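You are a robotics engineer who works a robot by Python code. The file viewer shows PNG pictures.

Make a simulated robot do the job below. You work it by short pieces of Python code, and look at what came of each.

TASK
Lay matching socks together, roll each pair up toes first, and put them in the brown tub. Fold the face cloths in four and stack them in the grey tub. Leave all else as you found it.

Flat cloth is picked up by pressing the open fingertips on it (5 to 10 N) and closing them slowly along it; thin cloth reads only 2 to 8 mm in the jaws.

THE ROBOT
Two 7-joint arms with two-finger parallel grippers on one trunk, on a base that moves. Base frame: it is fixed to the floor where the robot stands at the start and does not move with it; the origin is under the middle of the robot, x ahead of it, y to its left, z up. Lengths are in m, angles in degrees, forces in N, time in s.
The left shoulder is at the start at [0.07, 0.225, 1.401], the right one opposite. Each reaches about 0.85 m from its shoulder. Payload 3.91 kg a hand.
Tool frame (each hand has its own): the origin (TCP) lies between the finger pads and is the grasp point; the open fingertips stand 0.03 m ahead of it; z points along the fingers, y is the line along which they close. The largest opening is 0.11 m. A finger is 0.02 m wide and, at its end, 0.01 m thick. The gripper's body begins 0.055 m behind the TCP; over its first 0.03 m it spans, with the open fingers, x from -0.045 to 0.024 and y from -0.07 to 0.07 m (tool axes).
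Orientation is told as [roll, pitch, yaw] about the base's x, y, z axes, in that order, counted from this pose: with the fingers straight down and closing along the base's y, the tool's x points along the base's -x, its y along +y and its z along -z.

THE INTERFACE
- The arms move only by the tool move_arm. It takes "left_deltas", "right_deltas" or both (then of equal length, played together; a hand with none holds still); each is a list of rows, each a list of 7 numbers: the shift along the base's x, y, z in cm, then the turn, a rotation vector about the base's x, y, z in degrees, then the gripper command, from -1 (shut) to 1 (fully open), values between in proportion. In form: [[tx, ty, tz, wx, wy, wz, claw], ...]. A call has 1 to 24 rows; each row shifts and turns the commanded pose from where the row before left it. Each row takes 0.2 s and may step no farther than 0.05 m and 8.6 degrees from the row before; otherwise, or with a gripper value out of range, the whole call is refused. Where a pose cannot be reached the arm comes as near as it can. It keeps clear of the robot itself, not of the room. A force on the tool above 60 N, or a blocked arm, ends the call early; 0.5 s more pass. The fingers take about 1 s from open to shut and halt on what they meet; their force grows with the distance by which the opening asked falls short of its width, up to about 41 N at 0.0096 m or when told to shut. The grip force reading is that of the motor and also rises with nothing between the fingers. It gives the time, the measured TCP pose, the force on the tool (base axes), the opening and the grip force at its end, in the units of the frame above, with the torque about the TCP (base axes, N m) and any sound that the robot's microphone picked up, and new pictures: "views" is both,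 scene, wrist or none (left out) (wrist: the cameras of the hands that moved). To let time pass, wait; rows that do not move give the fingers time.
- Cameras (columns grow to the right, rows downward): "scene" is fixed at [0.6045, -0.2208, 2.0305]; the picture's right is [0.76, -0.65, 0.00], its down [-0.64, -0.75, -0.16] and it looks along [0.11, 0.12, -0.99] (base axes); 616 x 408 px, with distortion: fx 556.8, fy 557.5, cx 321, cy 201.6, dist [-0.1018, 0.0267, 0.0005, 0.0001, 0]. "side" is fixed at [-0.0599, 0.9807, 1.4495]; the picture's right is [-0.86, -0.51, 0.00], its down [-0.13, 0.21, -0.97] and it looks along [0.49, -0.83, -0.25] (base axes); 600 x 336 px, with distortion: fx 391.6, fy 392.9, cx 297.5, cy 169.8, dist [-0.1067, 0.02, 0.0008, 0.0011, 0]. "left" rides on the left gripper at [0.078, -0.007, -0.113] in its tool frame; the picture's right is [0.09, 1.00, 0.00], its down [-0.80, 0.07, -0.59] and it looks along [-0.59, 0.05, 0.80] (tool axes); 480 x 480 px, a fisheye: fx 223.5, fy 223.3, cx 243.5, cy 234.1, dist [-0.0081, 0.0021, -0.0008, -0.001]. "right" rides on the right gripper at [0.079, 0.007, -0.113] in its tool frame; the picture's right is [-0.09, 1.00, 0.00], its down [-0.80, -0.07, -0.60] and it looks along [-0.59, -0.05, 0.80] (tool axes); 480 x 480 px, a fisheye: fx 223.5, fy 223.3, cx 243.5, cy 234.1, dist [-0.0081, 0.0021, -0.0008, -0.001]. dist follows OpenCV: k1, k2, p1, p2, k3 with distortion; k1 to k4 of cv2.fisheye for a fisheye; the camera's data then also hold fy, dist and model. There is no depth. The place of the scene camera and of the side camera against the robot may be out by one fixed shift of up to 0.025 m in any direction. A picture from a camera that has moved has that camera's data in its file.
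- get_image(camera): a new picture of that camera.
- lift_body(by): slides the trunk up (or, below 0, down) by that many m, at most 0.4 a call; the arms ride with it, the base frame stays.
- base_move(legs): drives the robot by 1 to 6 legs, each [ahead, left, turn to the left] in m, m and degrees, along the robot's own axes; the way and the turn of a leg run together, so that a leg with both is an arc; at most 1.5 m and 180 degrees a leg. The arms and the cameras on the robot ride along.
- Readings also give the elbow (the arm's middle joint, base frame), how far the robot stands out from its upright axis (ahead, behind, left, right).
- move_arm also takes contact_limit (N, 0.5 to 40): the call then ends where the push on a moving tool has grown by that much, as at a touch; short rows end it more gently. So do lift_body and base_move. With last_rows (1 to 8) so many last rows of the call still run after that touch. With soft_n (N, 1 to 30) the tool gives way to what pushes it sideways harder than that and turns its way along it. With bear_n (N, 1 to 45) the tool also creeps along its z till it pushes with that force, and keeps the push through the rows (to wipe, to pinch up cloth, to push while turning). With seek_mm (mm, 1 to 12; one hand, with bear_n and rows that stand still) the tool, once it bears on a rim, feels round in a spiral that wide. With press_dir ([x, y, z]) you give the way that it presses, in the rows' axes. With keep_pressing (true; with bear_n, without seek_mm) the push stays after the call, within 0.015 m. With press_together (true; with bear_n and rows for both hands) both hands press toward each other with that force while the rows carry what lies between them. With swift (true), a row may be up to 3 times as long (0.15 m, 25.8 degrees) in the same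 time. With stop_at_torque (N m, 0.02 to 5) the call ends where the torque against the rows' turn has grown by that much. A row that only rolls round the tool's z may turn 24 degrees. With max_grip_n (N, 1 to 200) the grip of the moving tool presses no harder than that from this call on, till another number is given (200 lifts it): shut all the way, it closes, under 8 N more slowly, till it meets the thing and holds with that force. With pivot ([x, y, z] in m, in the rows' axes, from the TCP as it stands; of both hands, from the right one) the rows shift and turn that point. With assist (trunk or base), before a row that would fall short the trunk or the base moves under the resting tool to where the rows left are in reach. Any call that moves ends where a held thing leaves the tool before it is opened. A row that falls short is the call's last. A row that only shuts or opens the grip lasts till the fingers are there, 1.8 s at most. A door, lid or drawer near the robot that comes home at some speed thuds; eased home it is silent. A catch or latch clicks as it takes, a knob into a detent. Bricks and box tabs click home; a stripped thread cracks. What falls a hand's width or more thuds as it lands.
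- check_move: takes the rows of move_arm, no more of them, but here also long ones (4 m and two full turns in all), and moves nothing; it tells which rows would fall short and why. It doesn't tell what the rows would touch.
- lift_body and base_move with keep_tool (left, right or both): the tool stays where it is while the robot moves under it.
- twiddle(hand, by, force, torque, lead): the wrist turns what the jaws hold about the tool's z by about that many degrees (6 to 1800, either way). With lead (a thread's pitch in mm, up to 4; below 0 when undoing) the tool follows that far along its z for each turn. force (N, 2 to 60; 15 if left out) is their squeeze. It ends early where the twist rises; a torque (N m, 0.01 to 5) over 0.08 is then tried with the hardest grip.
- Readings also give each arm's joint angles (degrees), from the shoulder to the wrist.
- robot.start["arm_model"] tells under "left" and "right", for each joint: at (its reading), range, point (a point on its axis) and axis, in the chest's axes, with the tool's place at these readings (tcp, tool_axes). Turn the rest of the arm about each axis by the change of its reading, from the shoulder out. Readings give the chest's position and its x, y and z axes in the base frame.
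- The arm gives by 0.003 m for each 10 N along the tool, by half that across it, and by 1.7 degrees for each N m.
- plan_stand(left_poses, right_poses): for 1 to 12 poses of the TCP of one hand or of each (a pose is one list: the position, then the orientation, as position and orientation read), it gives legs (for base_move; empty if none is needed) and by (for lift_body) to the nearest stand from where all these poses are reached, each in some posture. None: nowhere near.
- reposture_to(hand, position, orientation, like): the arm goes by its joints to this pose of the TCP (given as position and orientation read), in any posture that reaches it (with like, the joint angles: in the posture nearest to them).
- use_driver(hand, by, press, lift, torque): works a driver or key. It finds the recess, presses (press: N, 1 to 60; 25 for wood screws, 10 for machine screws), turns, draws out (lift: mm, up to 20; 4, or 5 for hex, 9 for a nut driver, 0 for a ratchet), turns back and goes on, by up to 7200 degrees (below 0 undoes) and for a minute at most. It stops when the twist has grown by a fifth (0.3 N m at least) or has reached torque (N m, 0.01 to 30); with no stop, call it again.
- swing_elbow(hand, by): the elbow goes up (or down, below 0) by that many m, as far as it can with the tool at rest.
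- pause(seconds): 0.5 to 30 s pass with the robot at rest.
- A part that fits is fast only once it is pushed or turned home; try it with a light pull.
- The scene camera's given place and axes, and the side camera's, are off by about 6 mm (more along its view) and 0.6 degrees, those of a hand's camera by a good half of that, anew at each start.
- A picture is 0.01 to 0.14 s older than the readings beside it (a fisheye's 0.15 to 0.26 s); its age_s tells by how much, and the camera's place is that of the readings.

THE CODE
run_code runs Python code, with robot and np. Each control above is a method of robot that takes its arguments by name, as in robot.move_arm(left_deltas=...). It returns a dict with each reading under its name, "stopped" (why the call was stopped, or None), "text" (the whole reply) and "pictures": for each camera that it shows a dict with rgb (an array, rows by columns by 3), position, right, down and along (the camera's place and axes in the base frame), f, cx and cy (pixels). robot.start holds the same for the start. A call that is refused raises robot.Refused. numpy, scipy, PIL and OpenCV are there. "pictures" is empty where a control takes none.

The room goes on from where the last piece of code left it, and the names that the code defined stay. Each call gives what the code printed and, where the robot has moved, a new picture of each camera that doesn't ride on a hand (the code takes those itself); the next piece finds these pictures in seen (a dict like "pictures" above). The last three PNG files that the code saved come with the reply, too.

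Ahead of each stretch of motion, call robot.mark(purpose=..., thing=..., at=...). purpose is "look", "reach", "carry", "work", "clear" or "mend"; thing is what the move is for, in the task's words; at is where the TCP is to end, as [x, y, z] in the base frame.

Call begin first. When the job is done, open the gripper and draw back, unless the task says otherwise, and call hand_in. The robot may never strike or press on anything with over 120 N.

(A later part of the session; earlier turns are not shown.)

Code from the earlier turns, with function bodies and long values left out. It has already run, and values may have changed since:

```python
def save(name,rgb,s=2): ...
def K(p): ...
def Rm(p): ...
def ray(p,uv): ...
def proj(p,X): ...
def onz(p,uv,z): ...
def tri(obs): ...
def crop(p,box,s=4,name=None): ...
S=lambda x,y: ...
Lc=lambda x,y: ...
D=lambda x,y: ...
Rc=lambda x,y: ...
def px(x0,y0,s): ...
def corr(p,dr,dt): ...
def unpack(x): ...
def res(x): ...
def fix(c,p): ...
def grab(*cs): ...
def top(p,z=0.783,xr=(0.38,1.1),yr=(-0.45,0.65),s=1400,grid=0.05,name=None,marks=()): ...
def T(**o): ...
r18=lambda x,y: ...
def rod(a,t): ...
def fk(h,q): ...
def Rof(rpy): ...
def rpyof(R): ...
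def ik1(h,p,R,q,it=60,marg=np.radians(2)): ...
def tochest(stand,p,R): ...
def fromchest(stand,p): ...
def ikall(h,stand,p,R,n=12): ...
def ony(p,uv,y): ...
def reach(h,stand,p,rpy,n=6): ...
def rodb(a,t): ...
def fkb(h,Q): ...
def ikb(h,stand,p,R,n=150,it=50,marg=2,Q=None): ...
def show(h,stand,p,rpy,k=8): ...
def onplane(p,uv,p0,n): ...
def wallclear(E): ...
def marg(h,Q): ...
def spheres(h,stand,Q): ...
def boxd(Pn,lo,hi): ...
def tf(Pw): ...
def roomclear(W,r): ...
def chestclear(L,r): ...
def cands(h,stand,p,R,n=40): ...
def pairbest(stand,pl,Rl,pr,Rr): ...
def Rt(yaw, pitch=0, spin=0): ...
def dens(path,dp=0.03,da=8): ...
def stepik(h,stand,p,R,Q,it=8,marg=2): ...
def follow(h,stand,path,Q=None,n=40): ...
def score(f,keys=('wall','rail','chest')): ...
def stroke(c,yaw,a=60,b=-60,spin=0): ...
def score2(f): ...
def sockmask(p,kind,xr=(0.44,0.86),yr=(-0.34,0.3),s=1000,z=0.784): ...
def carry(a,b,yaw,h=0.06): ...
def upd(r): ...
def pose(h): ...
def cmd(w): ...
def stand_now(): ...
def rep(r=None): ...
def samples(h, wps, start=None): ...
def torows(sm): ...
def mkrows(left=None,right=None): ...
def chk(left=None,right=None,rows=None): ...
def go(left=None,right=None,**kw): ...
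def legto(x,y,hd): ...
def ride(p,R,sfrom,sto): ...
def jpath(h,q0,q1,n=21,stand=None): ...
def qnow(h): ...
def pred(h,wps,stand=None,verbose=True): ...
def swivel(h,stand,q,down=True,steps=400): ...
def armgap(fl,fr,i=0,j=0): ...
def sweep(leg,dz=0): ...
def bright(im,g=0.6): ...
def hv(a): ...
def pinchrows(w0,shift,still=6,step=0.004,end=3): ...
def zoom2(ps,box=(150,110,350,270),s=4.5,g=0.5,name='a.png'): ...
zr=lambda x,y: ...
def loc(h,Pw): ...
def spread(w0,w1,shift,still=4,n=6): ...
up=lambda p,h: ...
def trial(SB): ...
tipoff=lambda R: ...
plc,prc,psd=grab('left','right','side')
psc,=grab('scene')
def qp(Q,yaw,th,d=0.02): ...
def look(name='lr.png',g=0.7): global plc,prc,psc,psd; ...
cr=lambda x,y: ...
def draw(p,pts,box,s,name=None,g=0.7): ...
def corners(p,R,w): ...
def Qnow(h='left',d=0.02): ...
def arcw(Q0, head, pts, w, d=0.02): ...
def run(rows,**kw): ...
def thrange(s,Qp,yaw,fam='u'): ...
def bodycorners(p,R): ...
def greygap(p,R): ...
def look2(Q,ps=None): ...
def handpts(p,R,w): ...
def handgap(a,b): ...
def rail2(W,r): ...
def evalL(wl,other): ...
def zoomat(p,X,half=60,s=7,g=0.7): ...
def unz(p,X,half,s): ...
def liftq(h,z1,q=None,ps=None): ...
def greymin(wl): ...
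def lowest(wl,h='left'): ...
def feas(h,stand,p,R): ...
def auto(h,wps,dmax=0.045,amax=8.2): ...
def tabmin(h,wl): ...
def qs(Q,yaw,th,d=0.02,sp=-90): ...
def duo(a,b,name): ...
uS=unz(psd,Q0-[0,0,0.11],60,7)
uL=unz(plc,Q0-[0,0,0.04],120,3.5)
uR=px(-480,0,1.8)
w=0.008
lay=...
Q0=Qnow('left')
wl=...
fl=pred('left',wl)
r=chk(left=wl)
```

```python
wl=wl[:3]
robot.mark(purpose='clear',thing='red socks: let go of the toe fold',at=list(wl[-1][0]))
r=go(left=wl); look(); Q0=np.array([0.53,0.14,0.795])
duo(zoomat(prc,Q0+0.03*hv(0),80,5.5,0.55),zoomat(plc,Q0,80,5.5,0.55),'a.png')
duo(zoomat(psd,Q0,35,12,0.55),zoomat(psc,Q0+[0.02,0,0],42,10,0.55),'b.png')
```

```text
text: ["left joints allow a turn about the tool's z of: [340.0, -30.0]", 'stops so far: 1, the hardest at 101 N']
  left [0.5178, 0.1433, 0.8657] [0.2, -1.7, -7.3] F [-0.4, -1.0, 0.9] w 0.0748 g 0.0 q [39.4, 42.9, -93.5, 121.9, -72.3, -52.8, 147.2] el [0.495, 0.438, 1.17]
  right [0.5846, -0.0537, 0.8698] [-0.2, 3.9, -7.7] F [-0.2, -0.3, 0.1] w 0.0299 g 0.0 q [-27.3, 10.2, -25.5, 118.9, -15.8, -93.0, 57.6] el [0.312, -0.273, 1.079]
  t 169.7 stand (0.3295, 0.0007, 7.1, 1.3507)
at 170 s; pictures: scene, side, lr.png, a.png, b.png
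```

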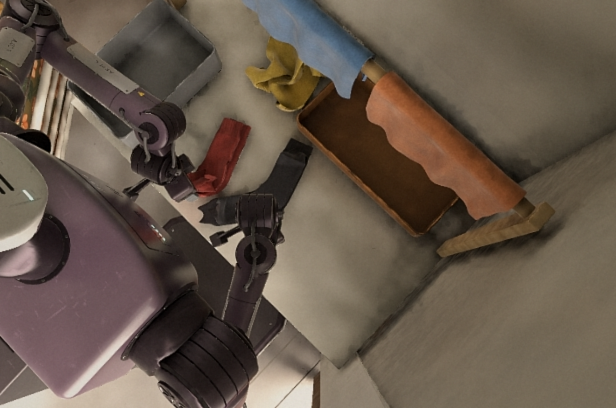

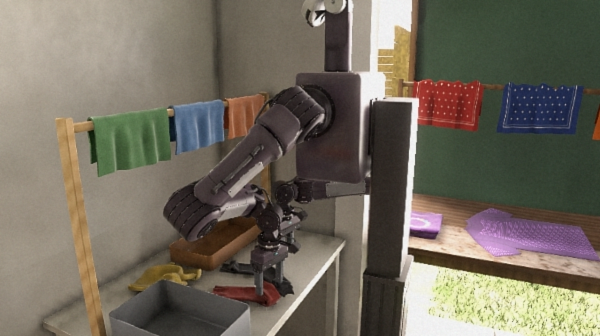

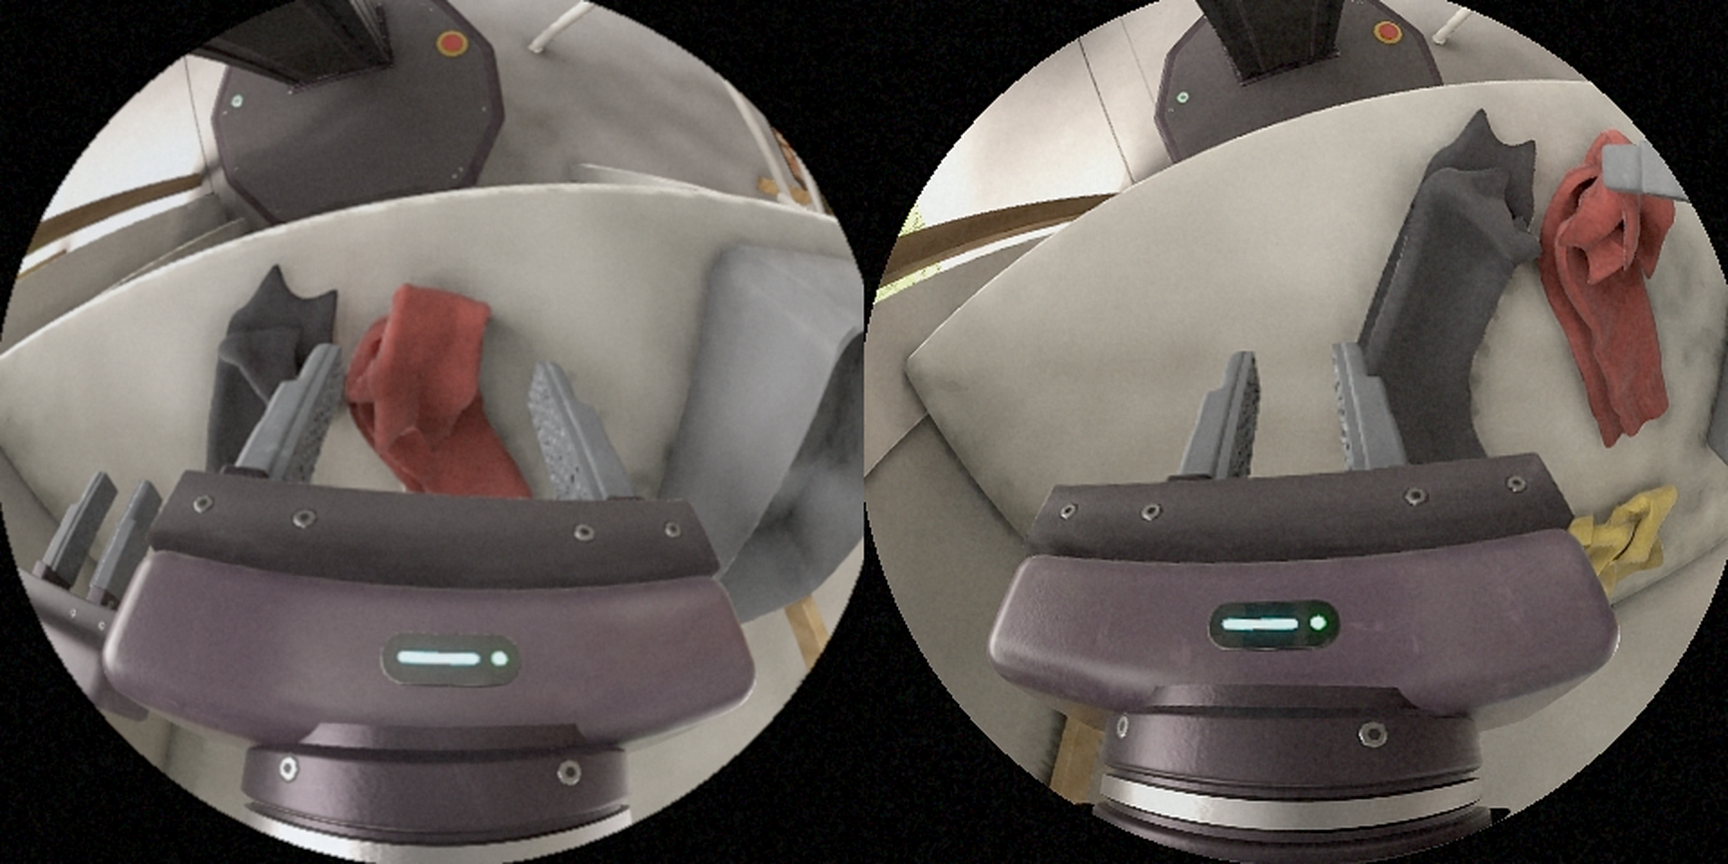

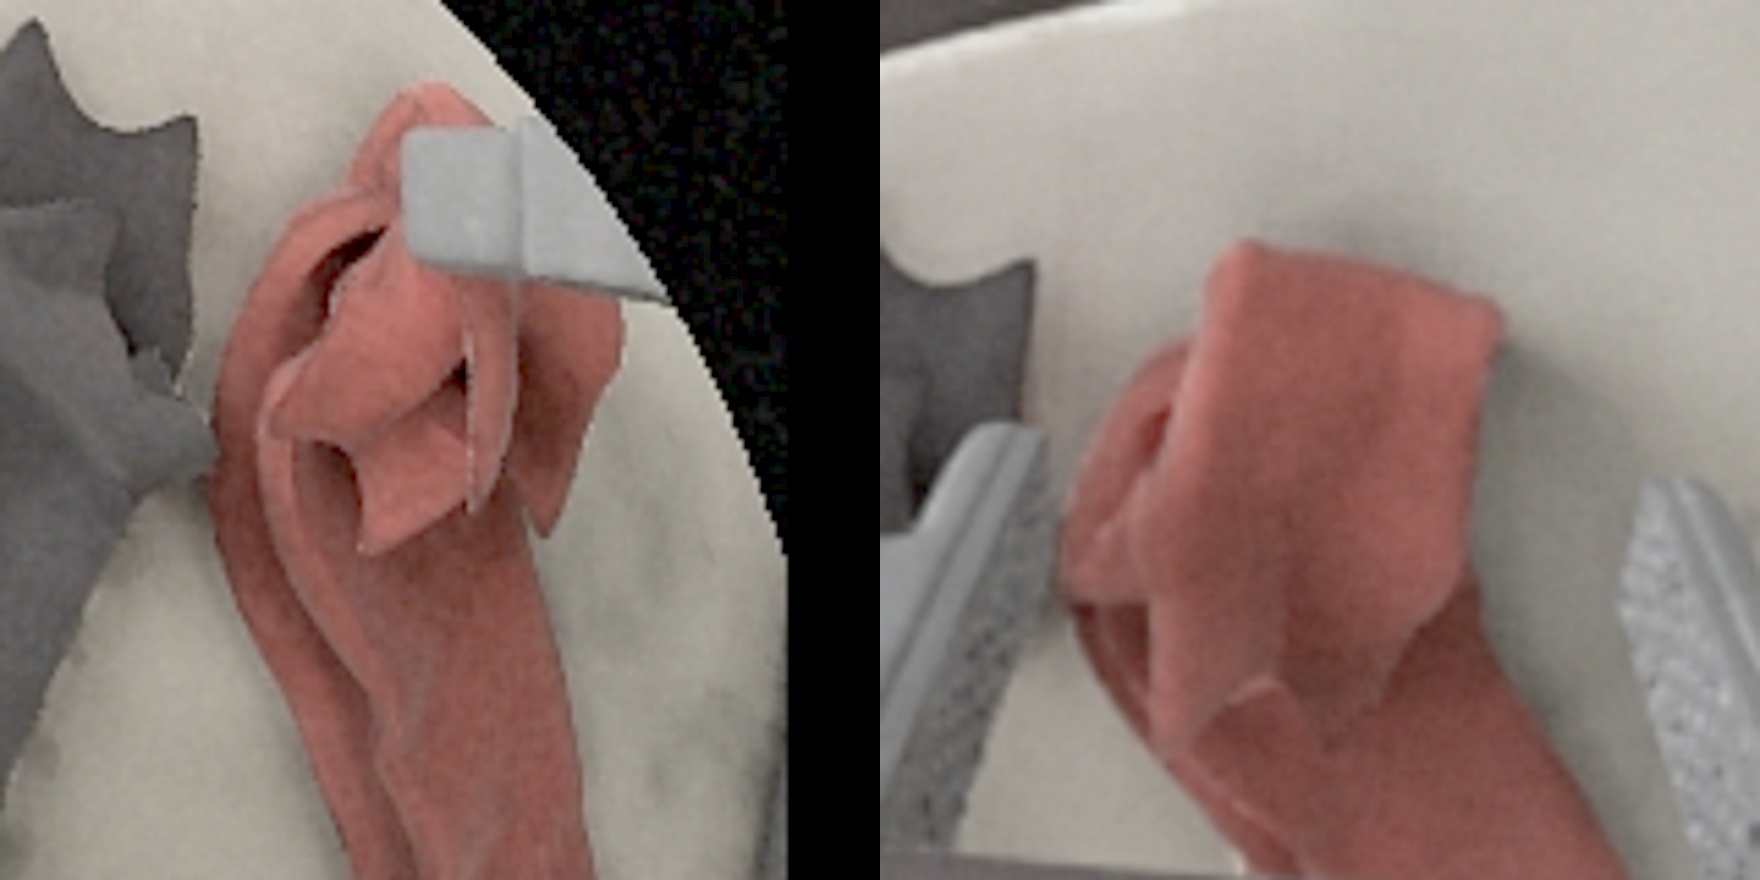

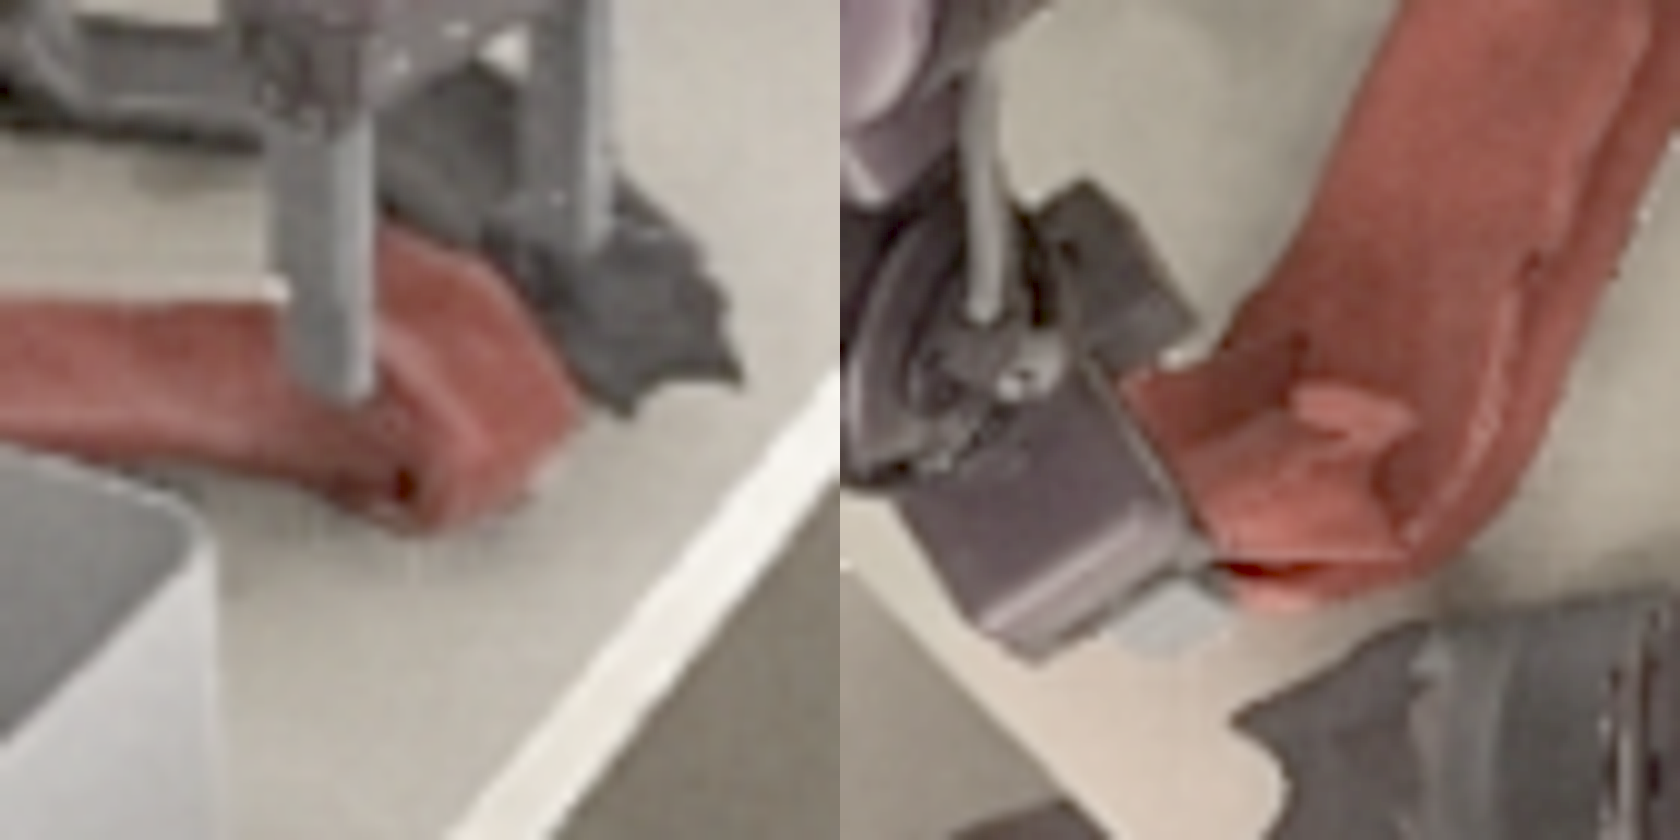

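```python
uR=unz(prc,Q0+0.03*hv(0),80,5.5); uL=unz(plc,Q0,80,5.5); uS=unz(psd,Q0,35,12); uC=unz(psc,Q0+[0.02,0,0],42,10)
print('crest R',tri([(prc,uR(425,82)),(plc,uL(1240-880,243)),(psd,uS(583,412))]))
print('crest L',tri([(plc,uL(1502-880,320)),(psd,uS(455,520))]))
print('horn R',tri([(prc,uR(472,515)),(plc,uL(1165-880,762)),(psc,uC(1412-840,553))]))
print('horn L',tri([(prc,uR(545,537)),(plc,uL(1332-880,748))]))
print('top horn R',tri([(prc,uR(272,428)),(plc,uL(1063-880,590))]))
print('top horn L',tri([(prc,uR(362,553)),(psc,uC(1412-840,415))]))
print('flap L corner',tri([(prc,uR(623,340)),(plc,uL(1462-880,570))]))
print('flap R kink',tri([(psd,uS(490,268)),(plc,uL(1190-880,470))]))
```

```text
crest R (array([0.4906, 0.1305, 0.8074]), [array([-0.6, -0.7]), array([-0. , -0.5]), array([-0.4, -0.2])])
crest L (array([0.5056, 0.1681, 0.7947]), [array([-1.4, -4.1]), array([-1.1, -0.6])])
horn R (array([0.5612, 0.1021, 0.8348]), [array([-7.4, -1.3]), array([-14.7,  -2.2]), array([-4.1, -7.2])])
horn L (array([0.5703, 0.1404, 0.8254]), [array([0.1, 0.1]), array([-0. , -0.2])])
top horn R (array([0.5548, 0.0936, 0.8   ]), [array([-0.1, -0.1]), array([0.1, 0.1])])
top horn L (array([0.5785, 0.1172, 0.7984]), [array([ 0.9, -1.3]), array([ 0.8, -0.1])])
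flap L corner (array([0.5341, 0.1605, 0.8273]), [array([0.3, 0.5]), array([-0.3, -0.7])])
flap R kink (array([0.5164, 0.1249, 0.8342]), [array([1. , 0.5]), array([1.4, 4. ])])
at 170 s; pictures: none, as the robot has not moved
```

```python
def ts(T,yaw,th,sp=-90): return qs(T,yaw,th,d=0.03,sp=sp)
N=np.array([0.498,0.151,0]); hd=-18; th=40; w0=0.055
Tz=0.7830+(w0/2+0.01)*np.sin(np.radians(th)); Tf=0.016+w0/2*np.cos(np.radians(th))
Tg=N+Tf*hv(hd)+[0,0,Tz]; print(Tg)
pre=auto('left',[(*ts([0.512,0.148,0.855],-12,22,sp=-40),0.06,5),(*ts(Tg-0.036*hv(hd)+[0,0,0.022],hd,th),w0,6)])
inn=[(*ts(Tg-0.028*hv(hd)+[0,0,0.002],hd,th),w0,2),(*ts(Tg,hd,th),w0,3)]
fp=auto('left',[(None,None,0.0,1),(*ts(Tg+[0.005,0,0.015],-10,10),0.0,4),(*ts(Tg+[0.02,0,0.02],3,-25),0.0,4),(*ts(Tg+[0.04,0.0,0.005],18,-58),0.0,4)])
fl=pred('left',pre+inn+fp); print(greymin(pre+inn+fp),min(handgap((*pose('right'),0.03),s) for s in samples('left',pre+inn+fp))); r=chk(left=pre+inn)
print(np.degrees(fl['Q'][::4,0]).round())
print([round(float(boxd(tf(handpts(*s)),[0.497,0.243,0],[0.795,0.445,0.882]).min()),3) for s in samples('left',pre+inn+fp)])
```

```text
[0.5333 0.1395 0.8071]
pred left err 0.0016 [  61.    6. -125.   46.  -82.   49.   42.] el [0.62 0.28 1.19] {'wall': 0.449, 'rail': 0.066, 'postL': 0.146, 'back': 0.223, 'grey': 0.034, 'brown': 0.082, 'chest': 0.051}
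0.03 0.054463173637911234
check: every row is in reach
[[  39.   42.  -93.  122.  -72.  -52.  147.]
 [  41.   45. -100.  126.  -63.  -61.  129.]
 [  55.   46. -123.  130.  -34.  -67.  101.]
 [  56.   48. -145.  132.   34.  -66.   34.]
 [  39.   43. -145.  124.   75.  -55.  -28.]
 [  33.   44. -145.  117.   78.  -40.  -54.]
 [  35.   42. -142.  113.   70.  -43.  -47.]
 [  39.   44. -140.  116.   60.  -49.  -41.]
 [  42.   50. -130.  122.   32.  -58.  -24.]
 [  30.   54.  -99.  124.  -19.  -63.    5.]
 [  28.   39.  -75.  112.  -82.  -48.   52.]
 [  54.   28.  -96.   89.  -82.   -4.   59.]
 [  61.    6. -125.   46.  -82.   49.   42.]]
[0.091, 0.091, 0.091, 0.093, 0.096, 0.099, 0.094, 0.087, 0.081, 0.077, 0.073, 0.071, 0.066, 0.058, 0.051, 0.043, 0.037, 0.032, 0.03, 0.03, 0.03, 0.034, 0.038, 0.042, 0.047, 0.051, 0.056, 0.061, 0.066, 0.07, 0.075, 0.079, 0.084, 0.089, 0.093, 0.094, 0.091, 0.087, 0.074, 0.063, 0.054, 0.046, 0.036]
at 170 s; pictures: scene, side
```

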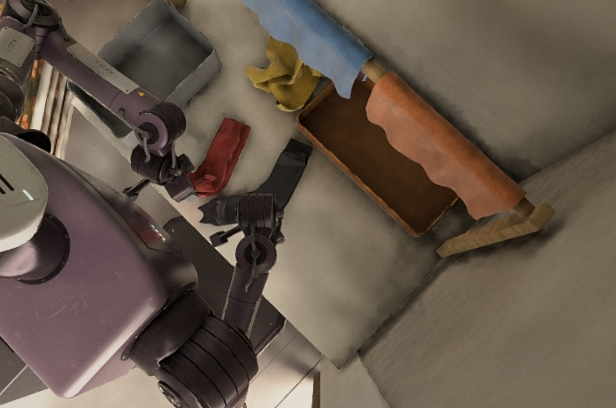

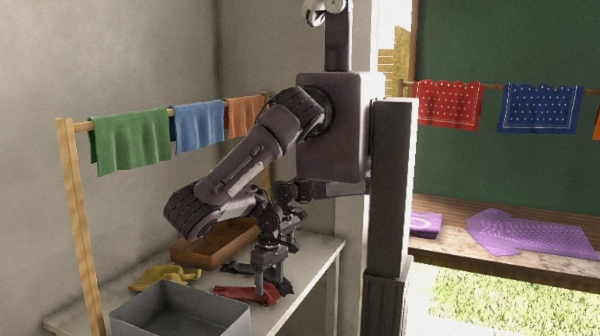

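```python
robot.mark(purpose='reach',thing='red socks: the toe fold, one finger under and one over',at=list(inn[-1][0]))
r=go(left=pre+inn[:1]); look(); Q0=np.array([0.52,0.145,0.805])
duo(zoomat(prc,Q0,80,5.5,0.55),zoomat(plc,Q0,100,4.4,0.55),'a.png')
```

```text
text: ["left joints allow a turn about the tool's z of: [120.0, -230.0]", 'stops so far: 1, the hardest at 101 N']
  left [0.4884, 0.155, 0.8321] [40.0, -0.2, -108.2] F [1.1, -2.0, 2.7] w 0.0568 g 0.0 q [25.5, 48.6, -133.4, 113.9, 68.3, -35.9, -52.6] el [0.423, 0.455, 1.155]
  right [0.5847, -0.0534, 0.87] [-0.2, 4.0, -7.7] F [-0.3, -0.2, -0.5] w 0.0299 g 0.1 q [-27.3, 9.8, -25.3, 118.8, -15.9, -93.3, 57.3] el [0.312, -0.271, 1.078]
  t 173.9 stand (0.3295, 0.0007, 7.1, 1.3499)
at 174 s; pictures: scene, side, lr.png, a.png
```

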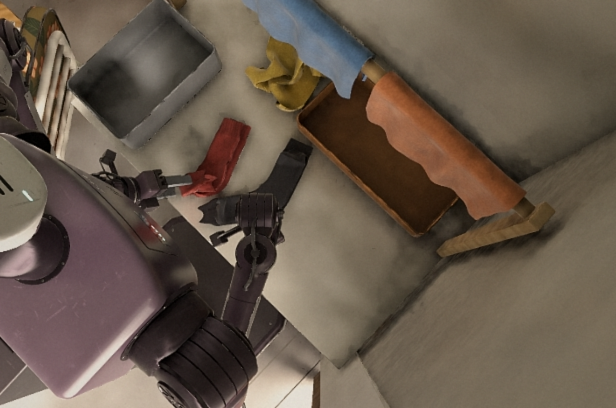

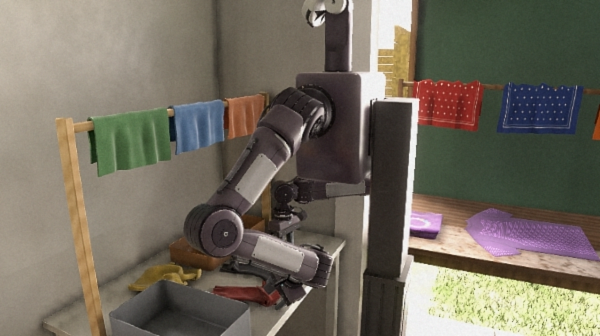

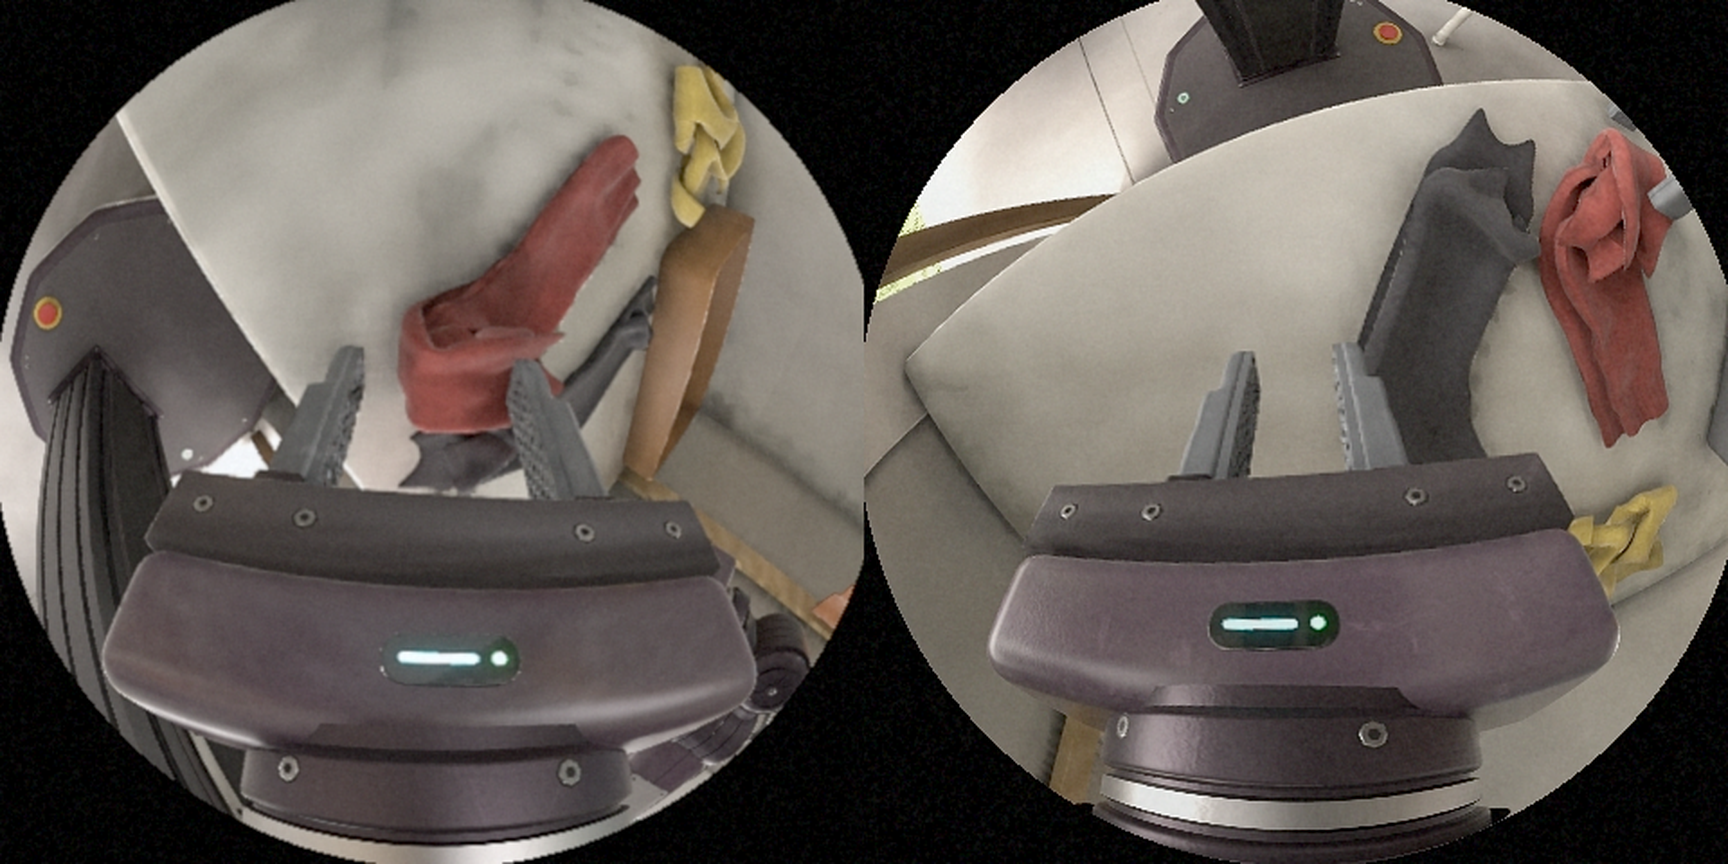

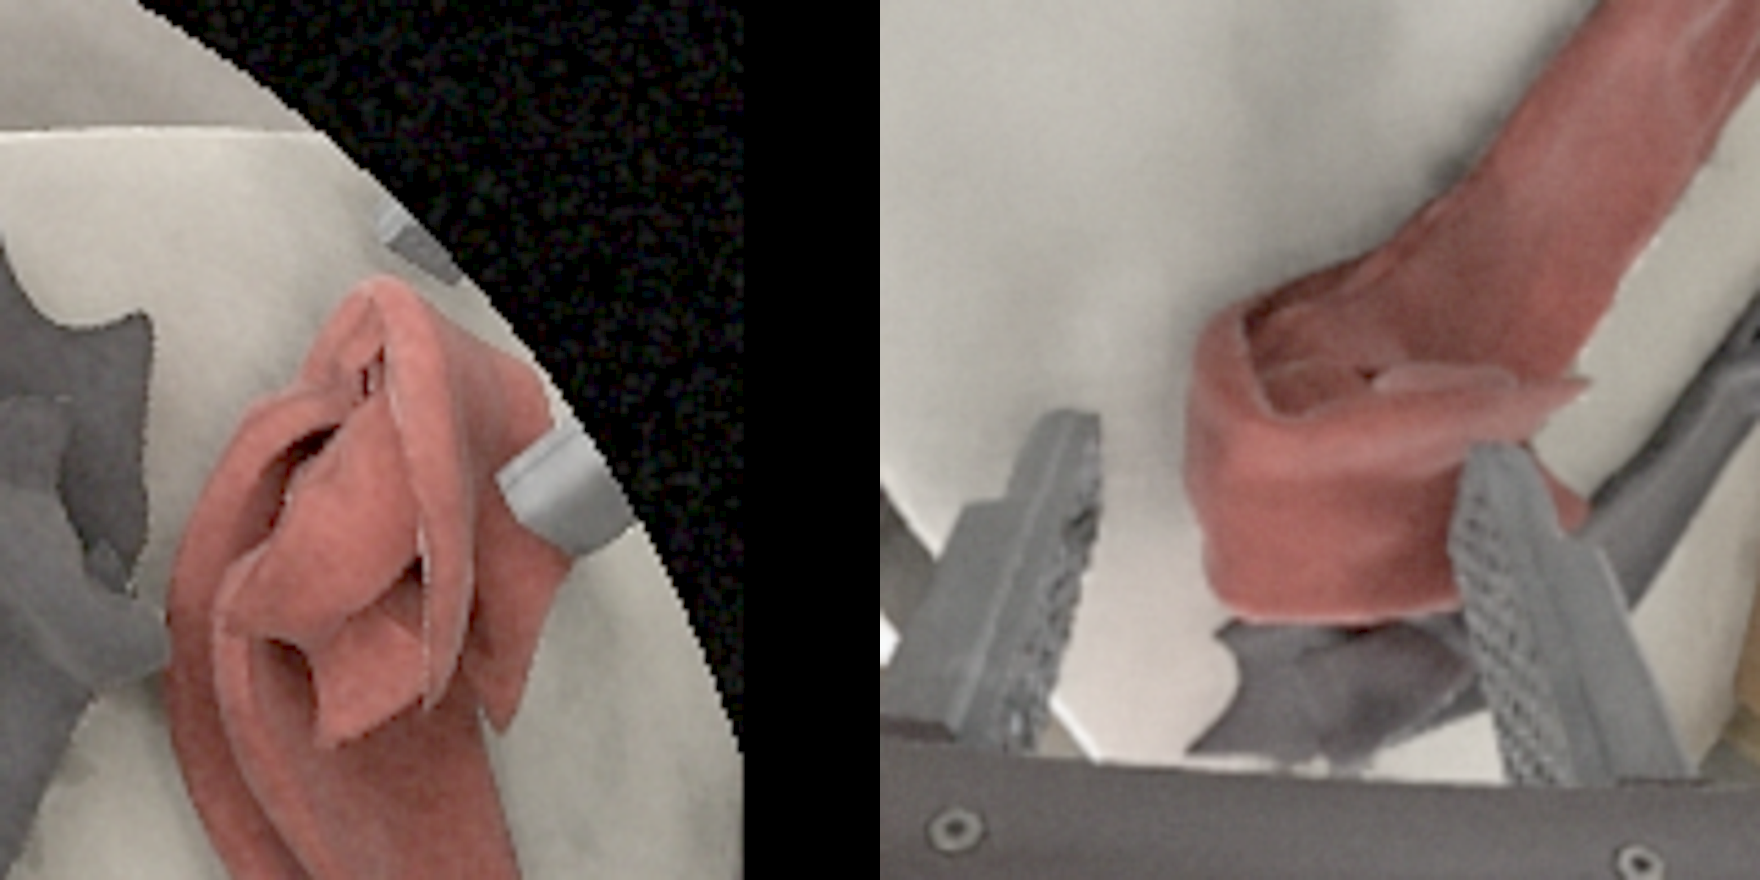

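```python
wl=[(*ts(Tg+0.002*hv(hd)+[0,0,0.0005],hd,th),w0,3),(None,None,0.0,1)]
r=go(left=wl); look()
duo(zoomat(prc,Q0,80,5.5,0.55),zoomat(plc,Q0,100,4.4,0.55),'a.png')
duo(zoomat(psd,Q0,35,12,0.55),zoomat(psc,Q0+[0.03,0,0],42,10,0.55),'b.png')
```

```text
text: ["left joints allow a turn about the tool's z of: [130.0, -240.0]", 'stops so far: 1, the hardest at 101 N']
  left [0.5172, 0.144, 0.8316] [39.8, -0.3, -107.7] F [-0.1, 0.0, 2.1] w 0.0075 g 32.9 q [23.5, 49.4, -124.6, 114.0, 61.0, -37.9, -51.8] el [0.418, 0.456, 1.156]
  right [0.5848, -0.0534, 0.87] [-0.2, 4.0, -7.7] F [-0.6, -0.4, -0.3] w 0.0299 g 0.1 q [-27.3, 9.9, -25.3, 118.6, -15.9, -93.1, 57.4] el [0.312, -0.272, 1.079]
  t 176.8 stand (0.3295, 0.0007, 7.1, 1.3513)
at 177 s; pictures: scene, side, lr.png, a.png, b.png
```

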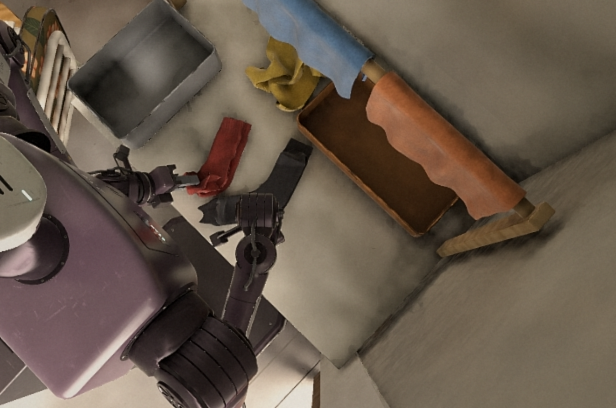

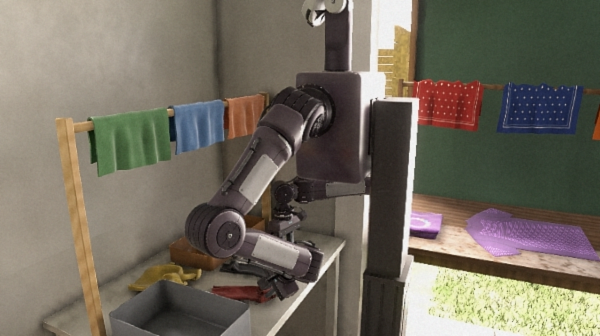

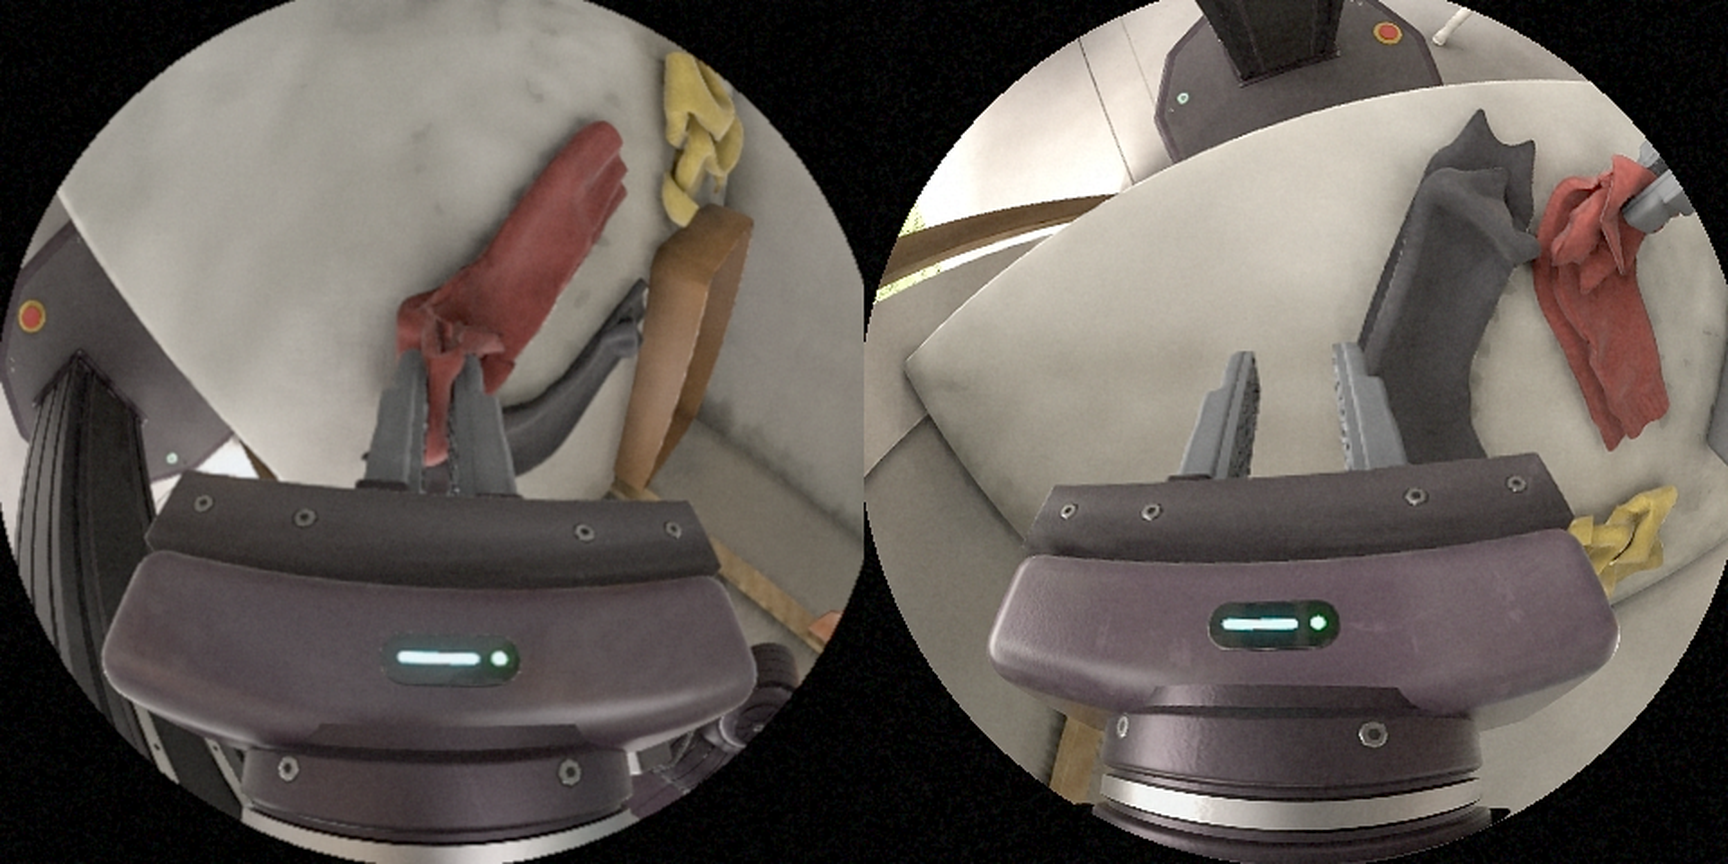

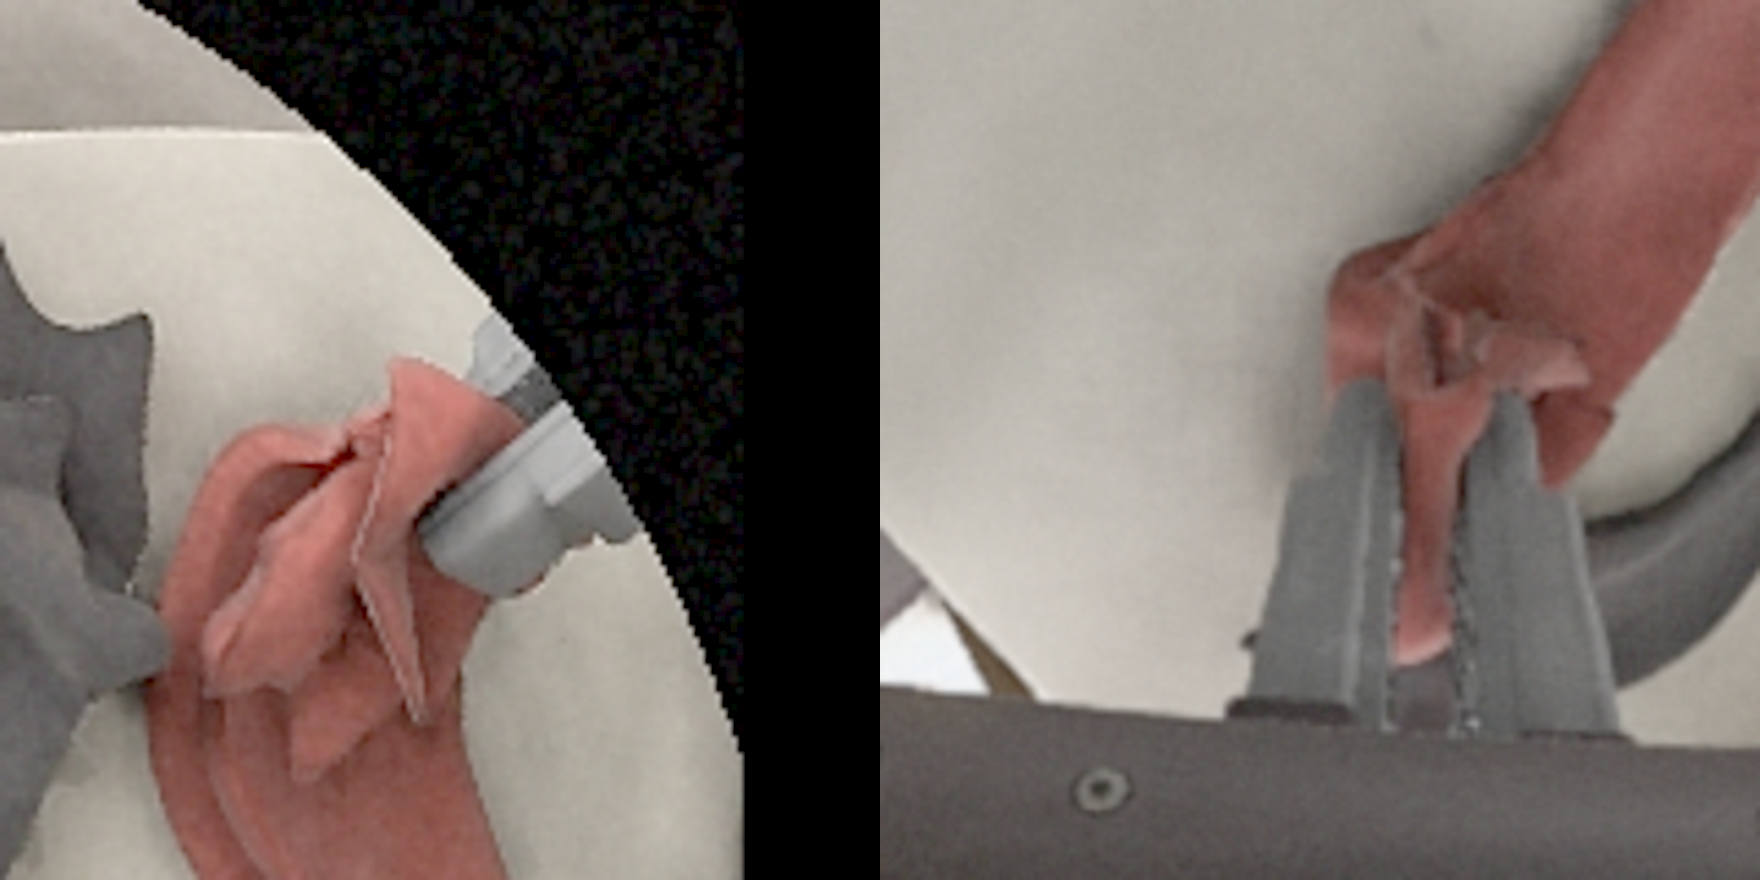

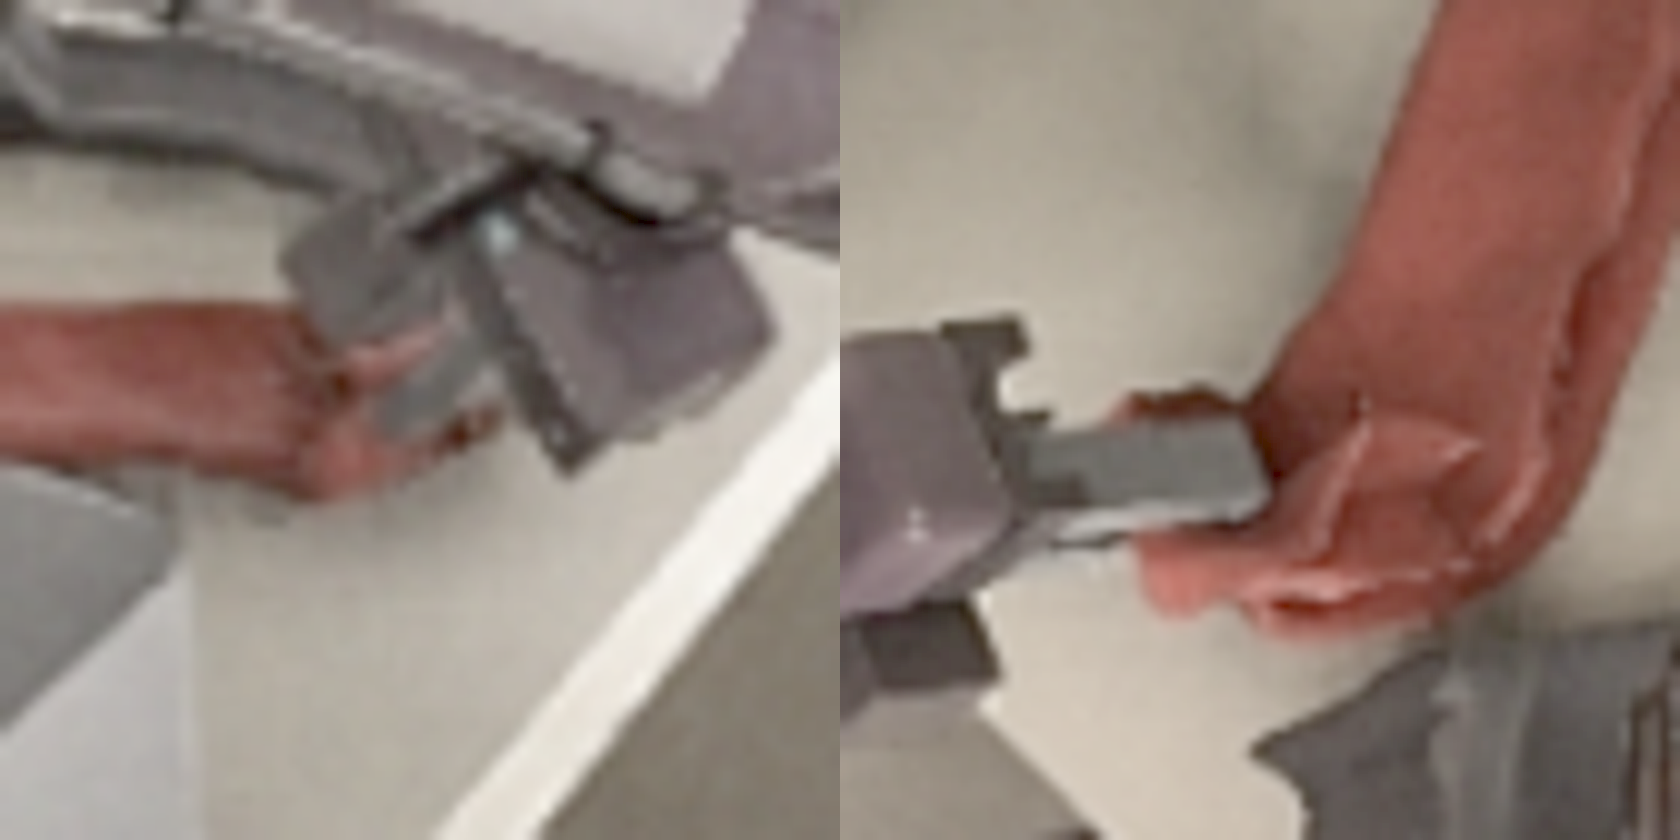

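```python
def Tnow(h='left'): return Qnow(h,0.03)
def gl(wl): return [round(float(boxd(tf(handpts(*s)),[0.497,0.243,0],[0.795,0.445,0.882]).min()),3) for s in samples('left',wl)]
print(Tnow())
fp=auto('left',[(*ts([0.537,0.138,0.828],-12,10),0.0,4),(*ts([0.548,0.139,0.842],0,-25),0.0,5),(*ts([0.568,0.142,0.838],14,-52),0.0,4),(*ts([0.592,0.146,0.818],20,-52),0.0,3)])
fl=pred('left',fp); print(gl(fp),tabmin('left',fp)); r=chk(left=fp)
```

```text
[0.5355 0.138  0.8086]
pred left err 0.0000 [  61.   14. -115.   55.  -81.   37.   48.] el [0.62 0.32 1.2 ] {'wall': 0.463, 'rail': 0.05, 'postL': 0.155, 'back': 0.214, 'grey': 0.035, 'brown': 0.076, 'chest': 0.087}
[0.032, 0.045, 0.06, 0.075, 0.089, 0.096, 0.101, 0.105, 0.103, 0.1, 0.087, 0.074, 0.062, 0.051, 0.045, 0.04, 0.035] 0.815
check: every row is in reach
at 177 s; pictures: scene, side
```

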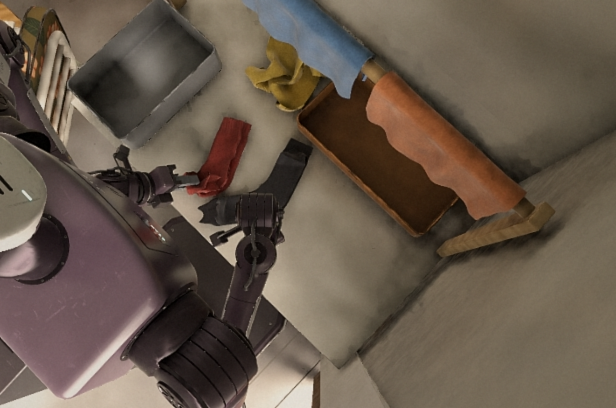

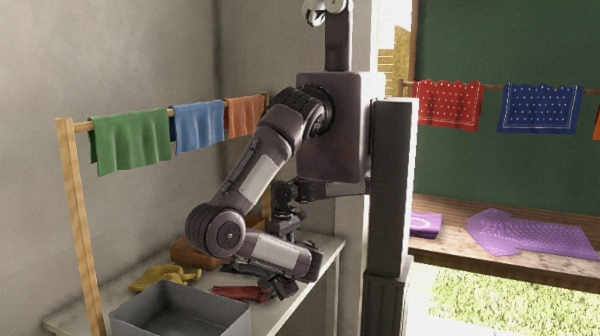

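```python
robot.mark(purpose='work',thing='red socks: roll up from the toes, second turn',at=list(fp[-1][0]))
r=go(left=fp[:3]); look(); Q0=np.array([0.555,0.135,0.81])
duo(zoomat(prc,Q0,80,5.5,0.55),zoomat(plc,Q0,100,4.4,0.55),'a.png')
duo(zoomat(psd,Q0,35,12,0.55),zoomat(psc,Q0,42,10,0.55),'b.png')
```

```text
text: ["left joints allow a turn about the tool's z of: [250.0, -120.0]", 'stops so far: 1, the hardest at 101 N']
  left [0.591, 0.148, 0.8557] [-51.7, -0.2, -76.2] F [-2.0, -0.4, 0.0] w 0.0071 g 30.6 q [62.1, 17.9, -110.4, 66.2, -83.3, 29.3, 51.0] el [0.615, 0.336, 1.209]
  right [0.5845, -0.0539, 0.87] [-0.2, 4.0, -7.7] F [-0.6, -0.2, -0.5] w 0.0299 g 0.1 q [-27.5, 10.2, -25.5, 118.9, -15.8, -93.0, 57.6] el [0.311, -0.273, 1.08]
  t 180.9 stand (0.3295, 0.0007, 7.1, 1.3512)
at 181 s; pictures: scene, side, lr.png, a.png, b.png
```

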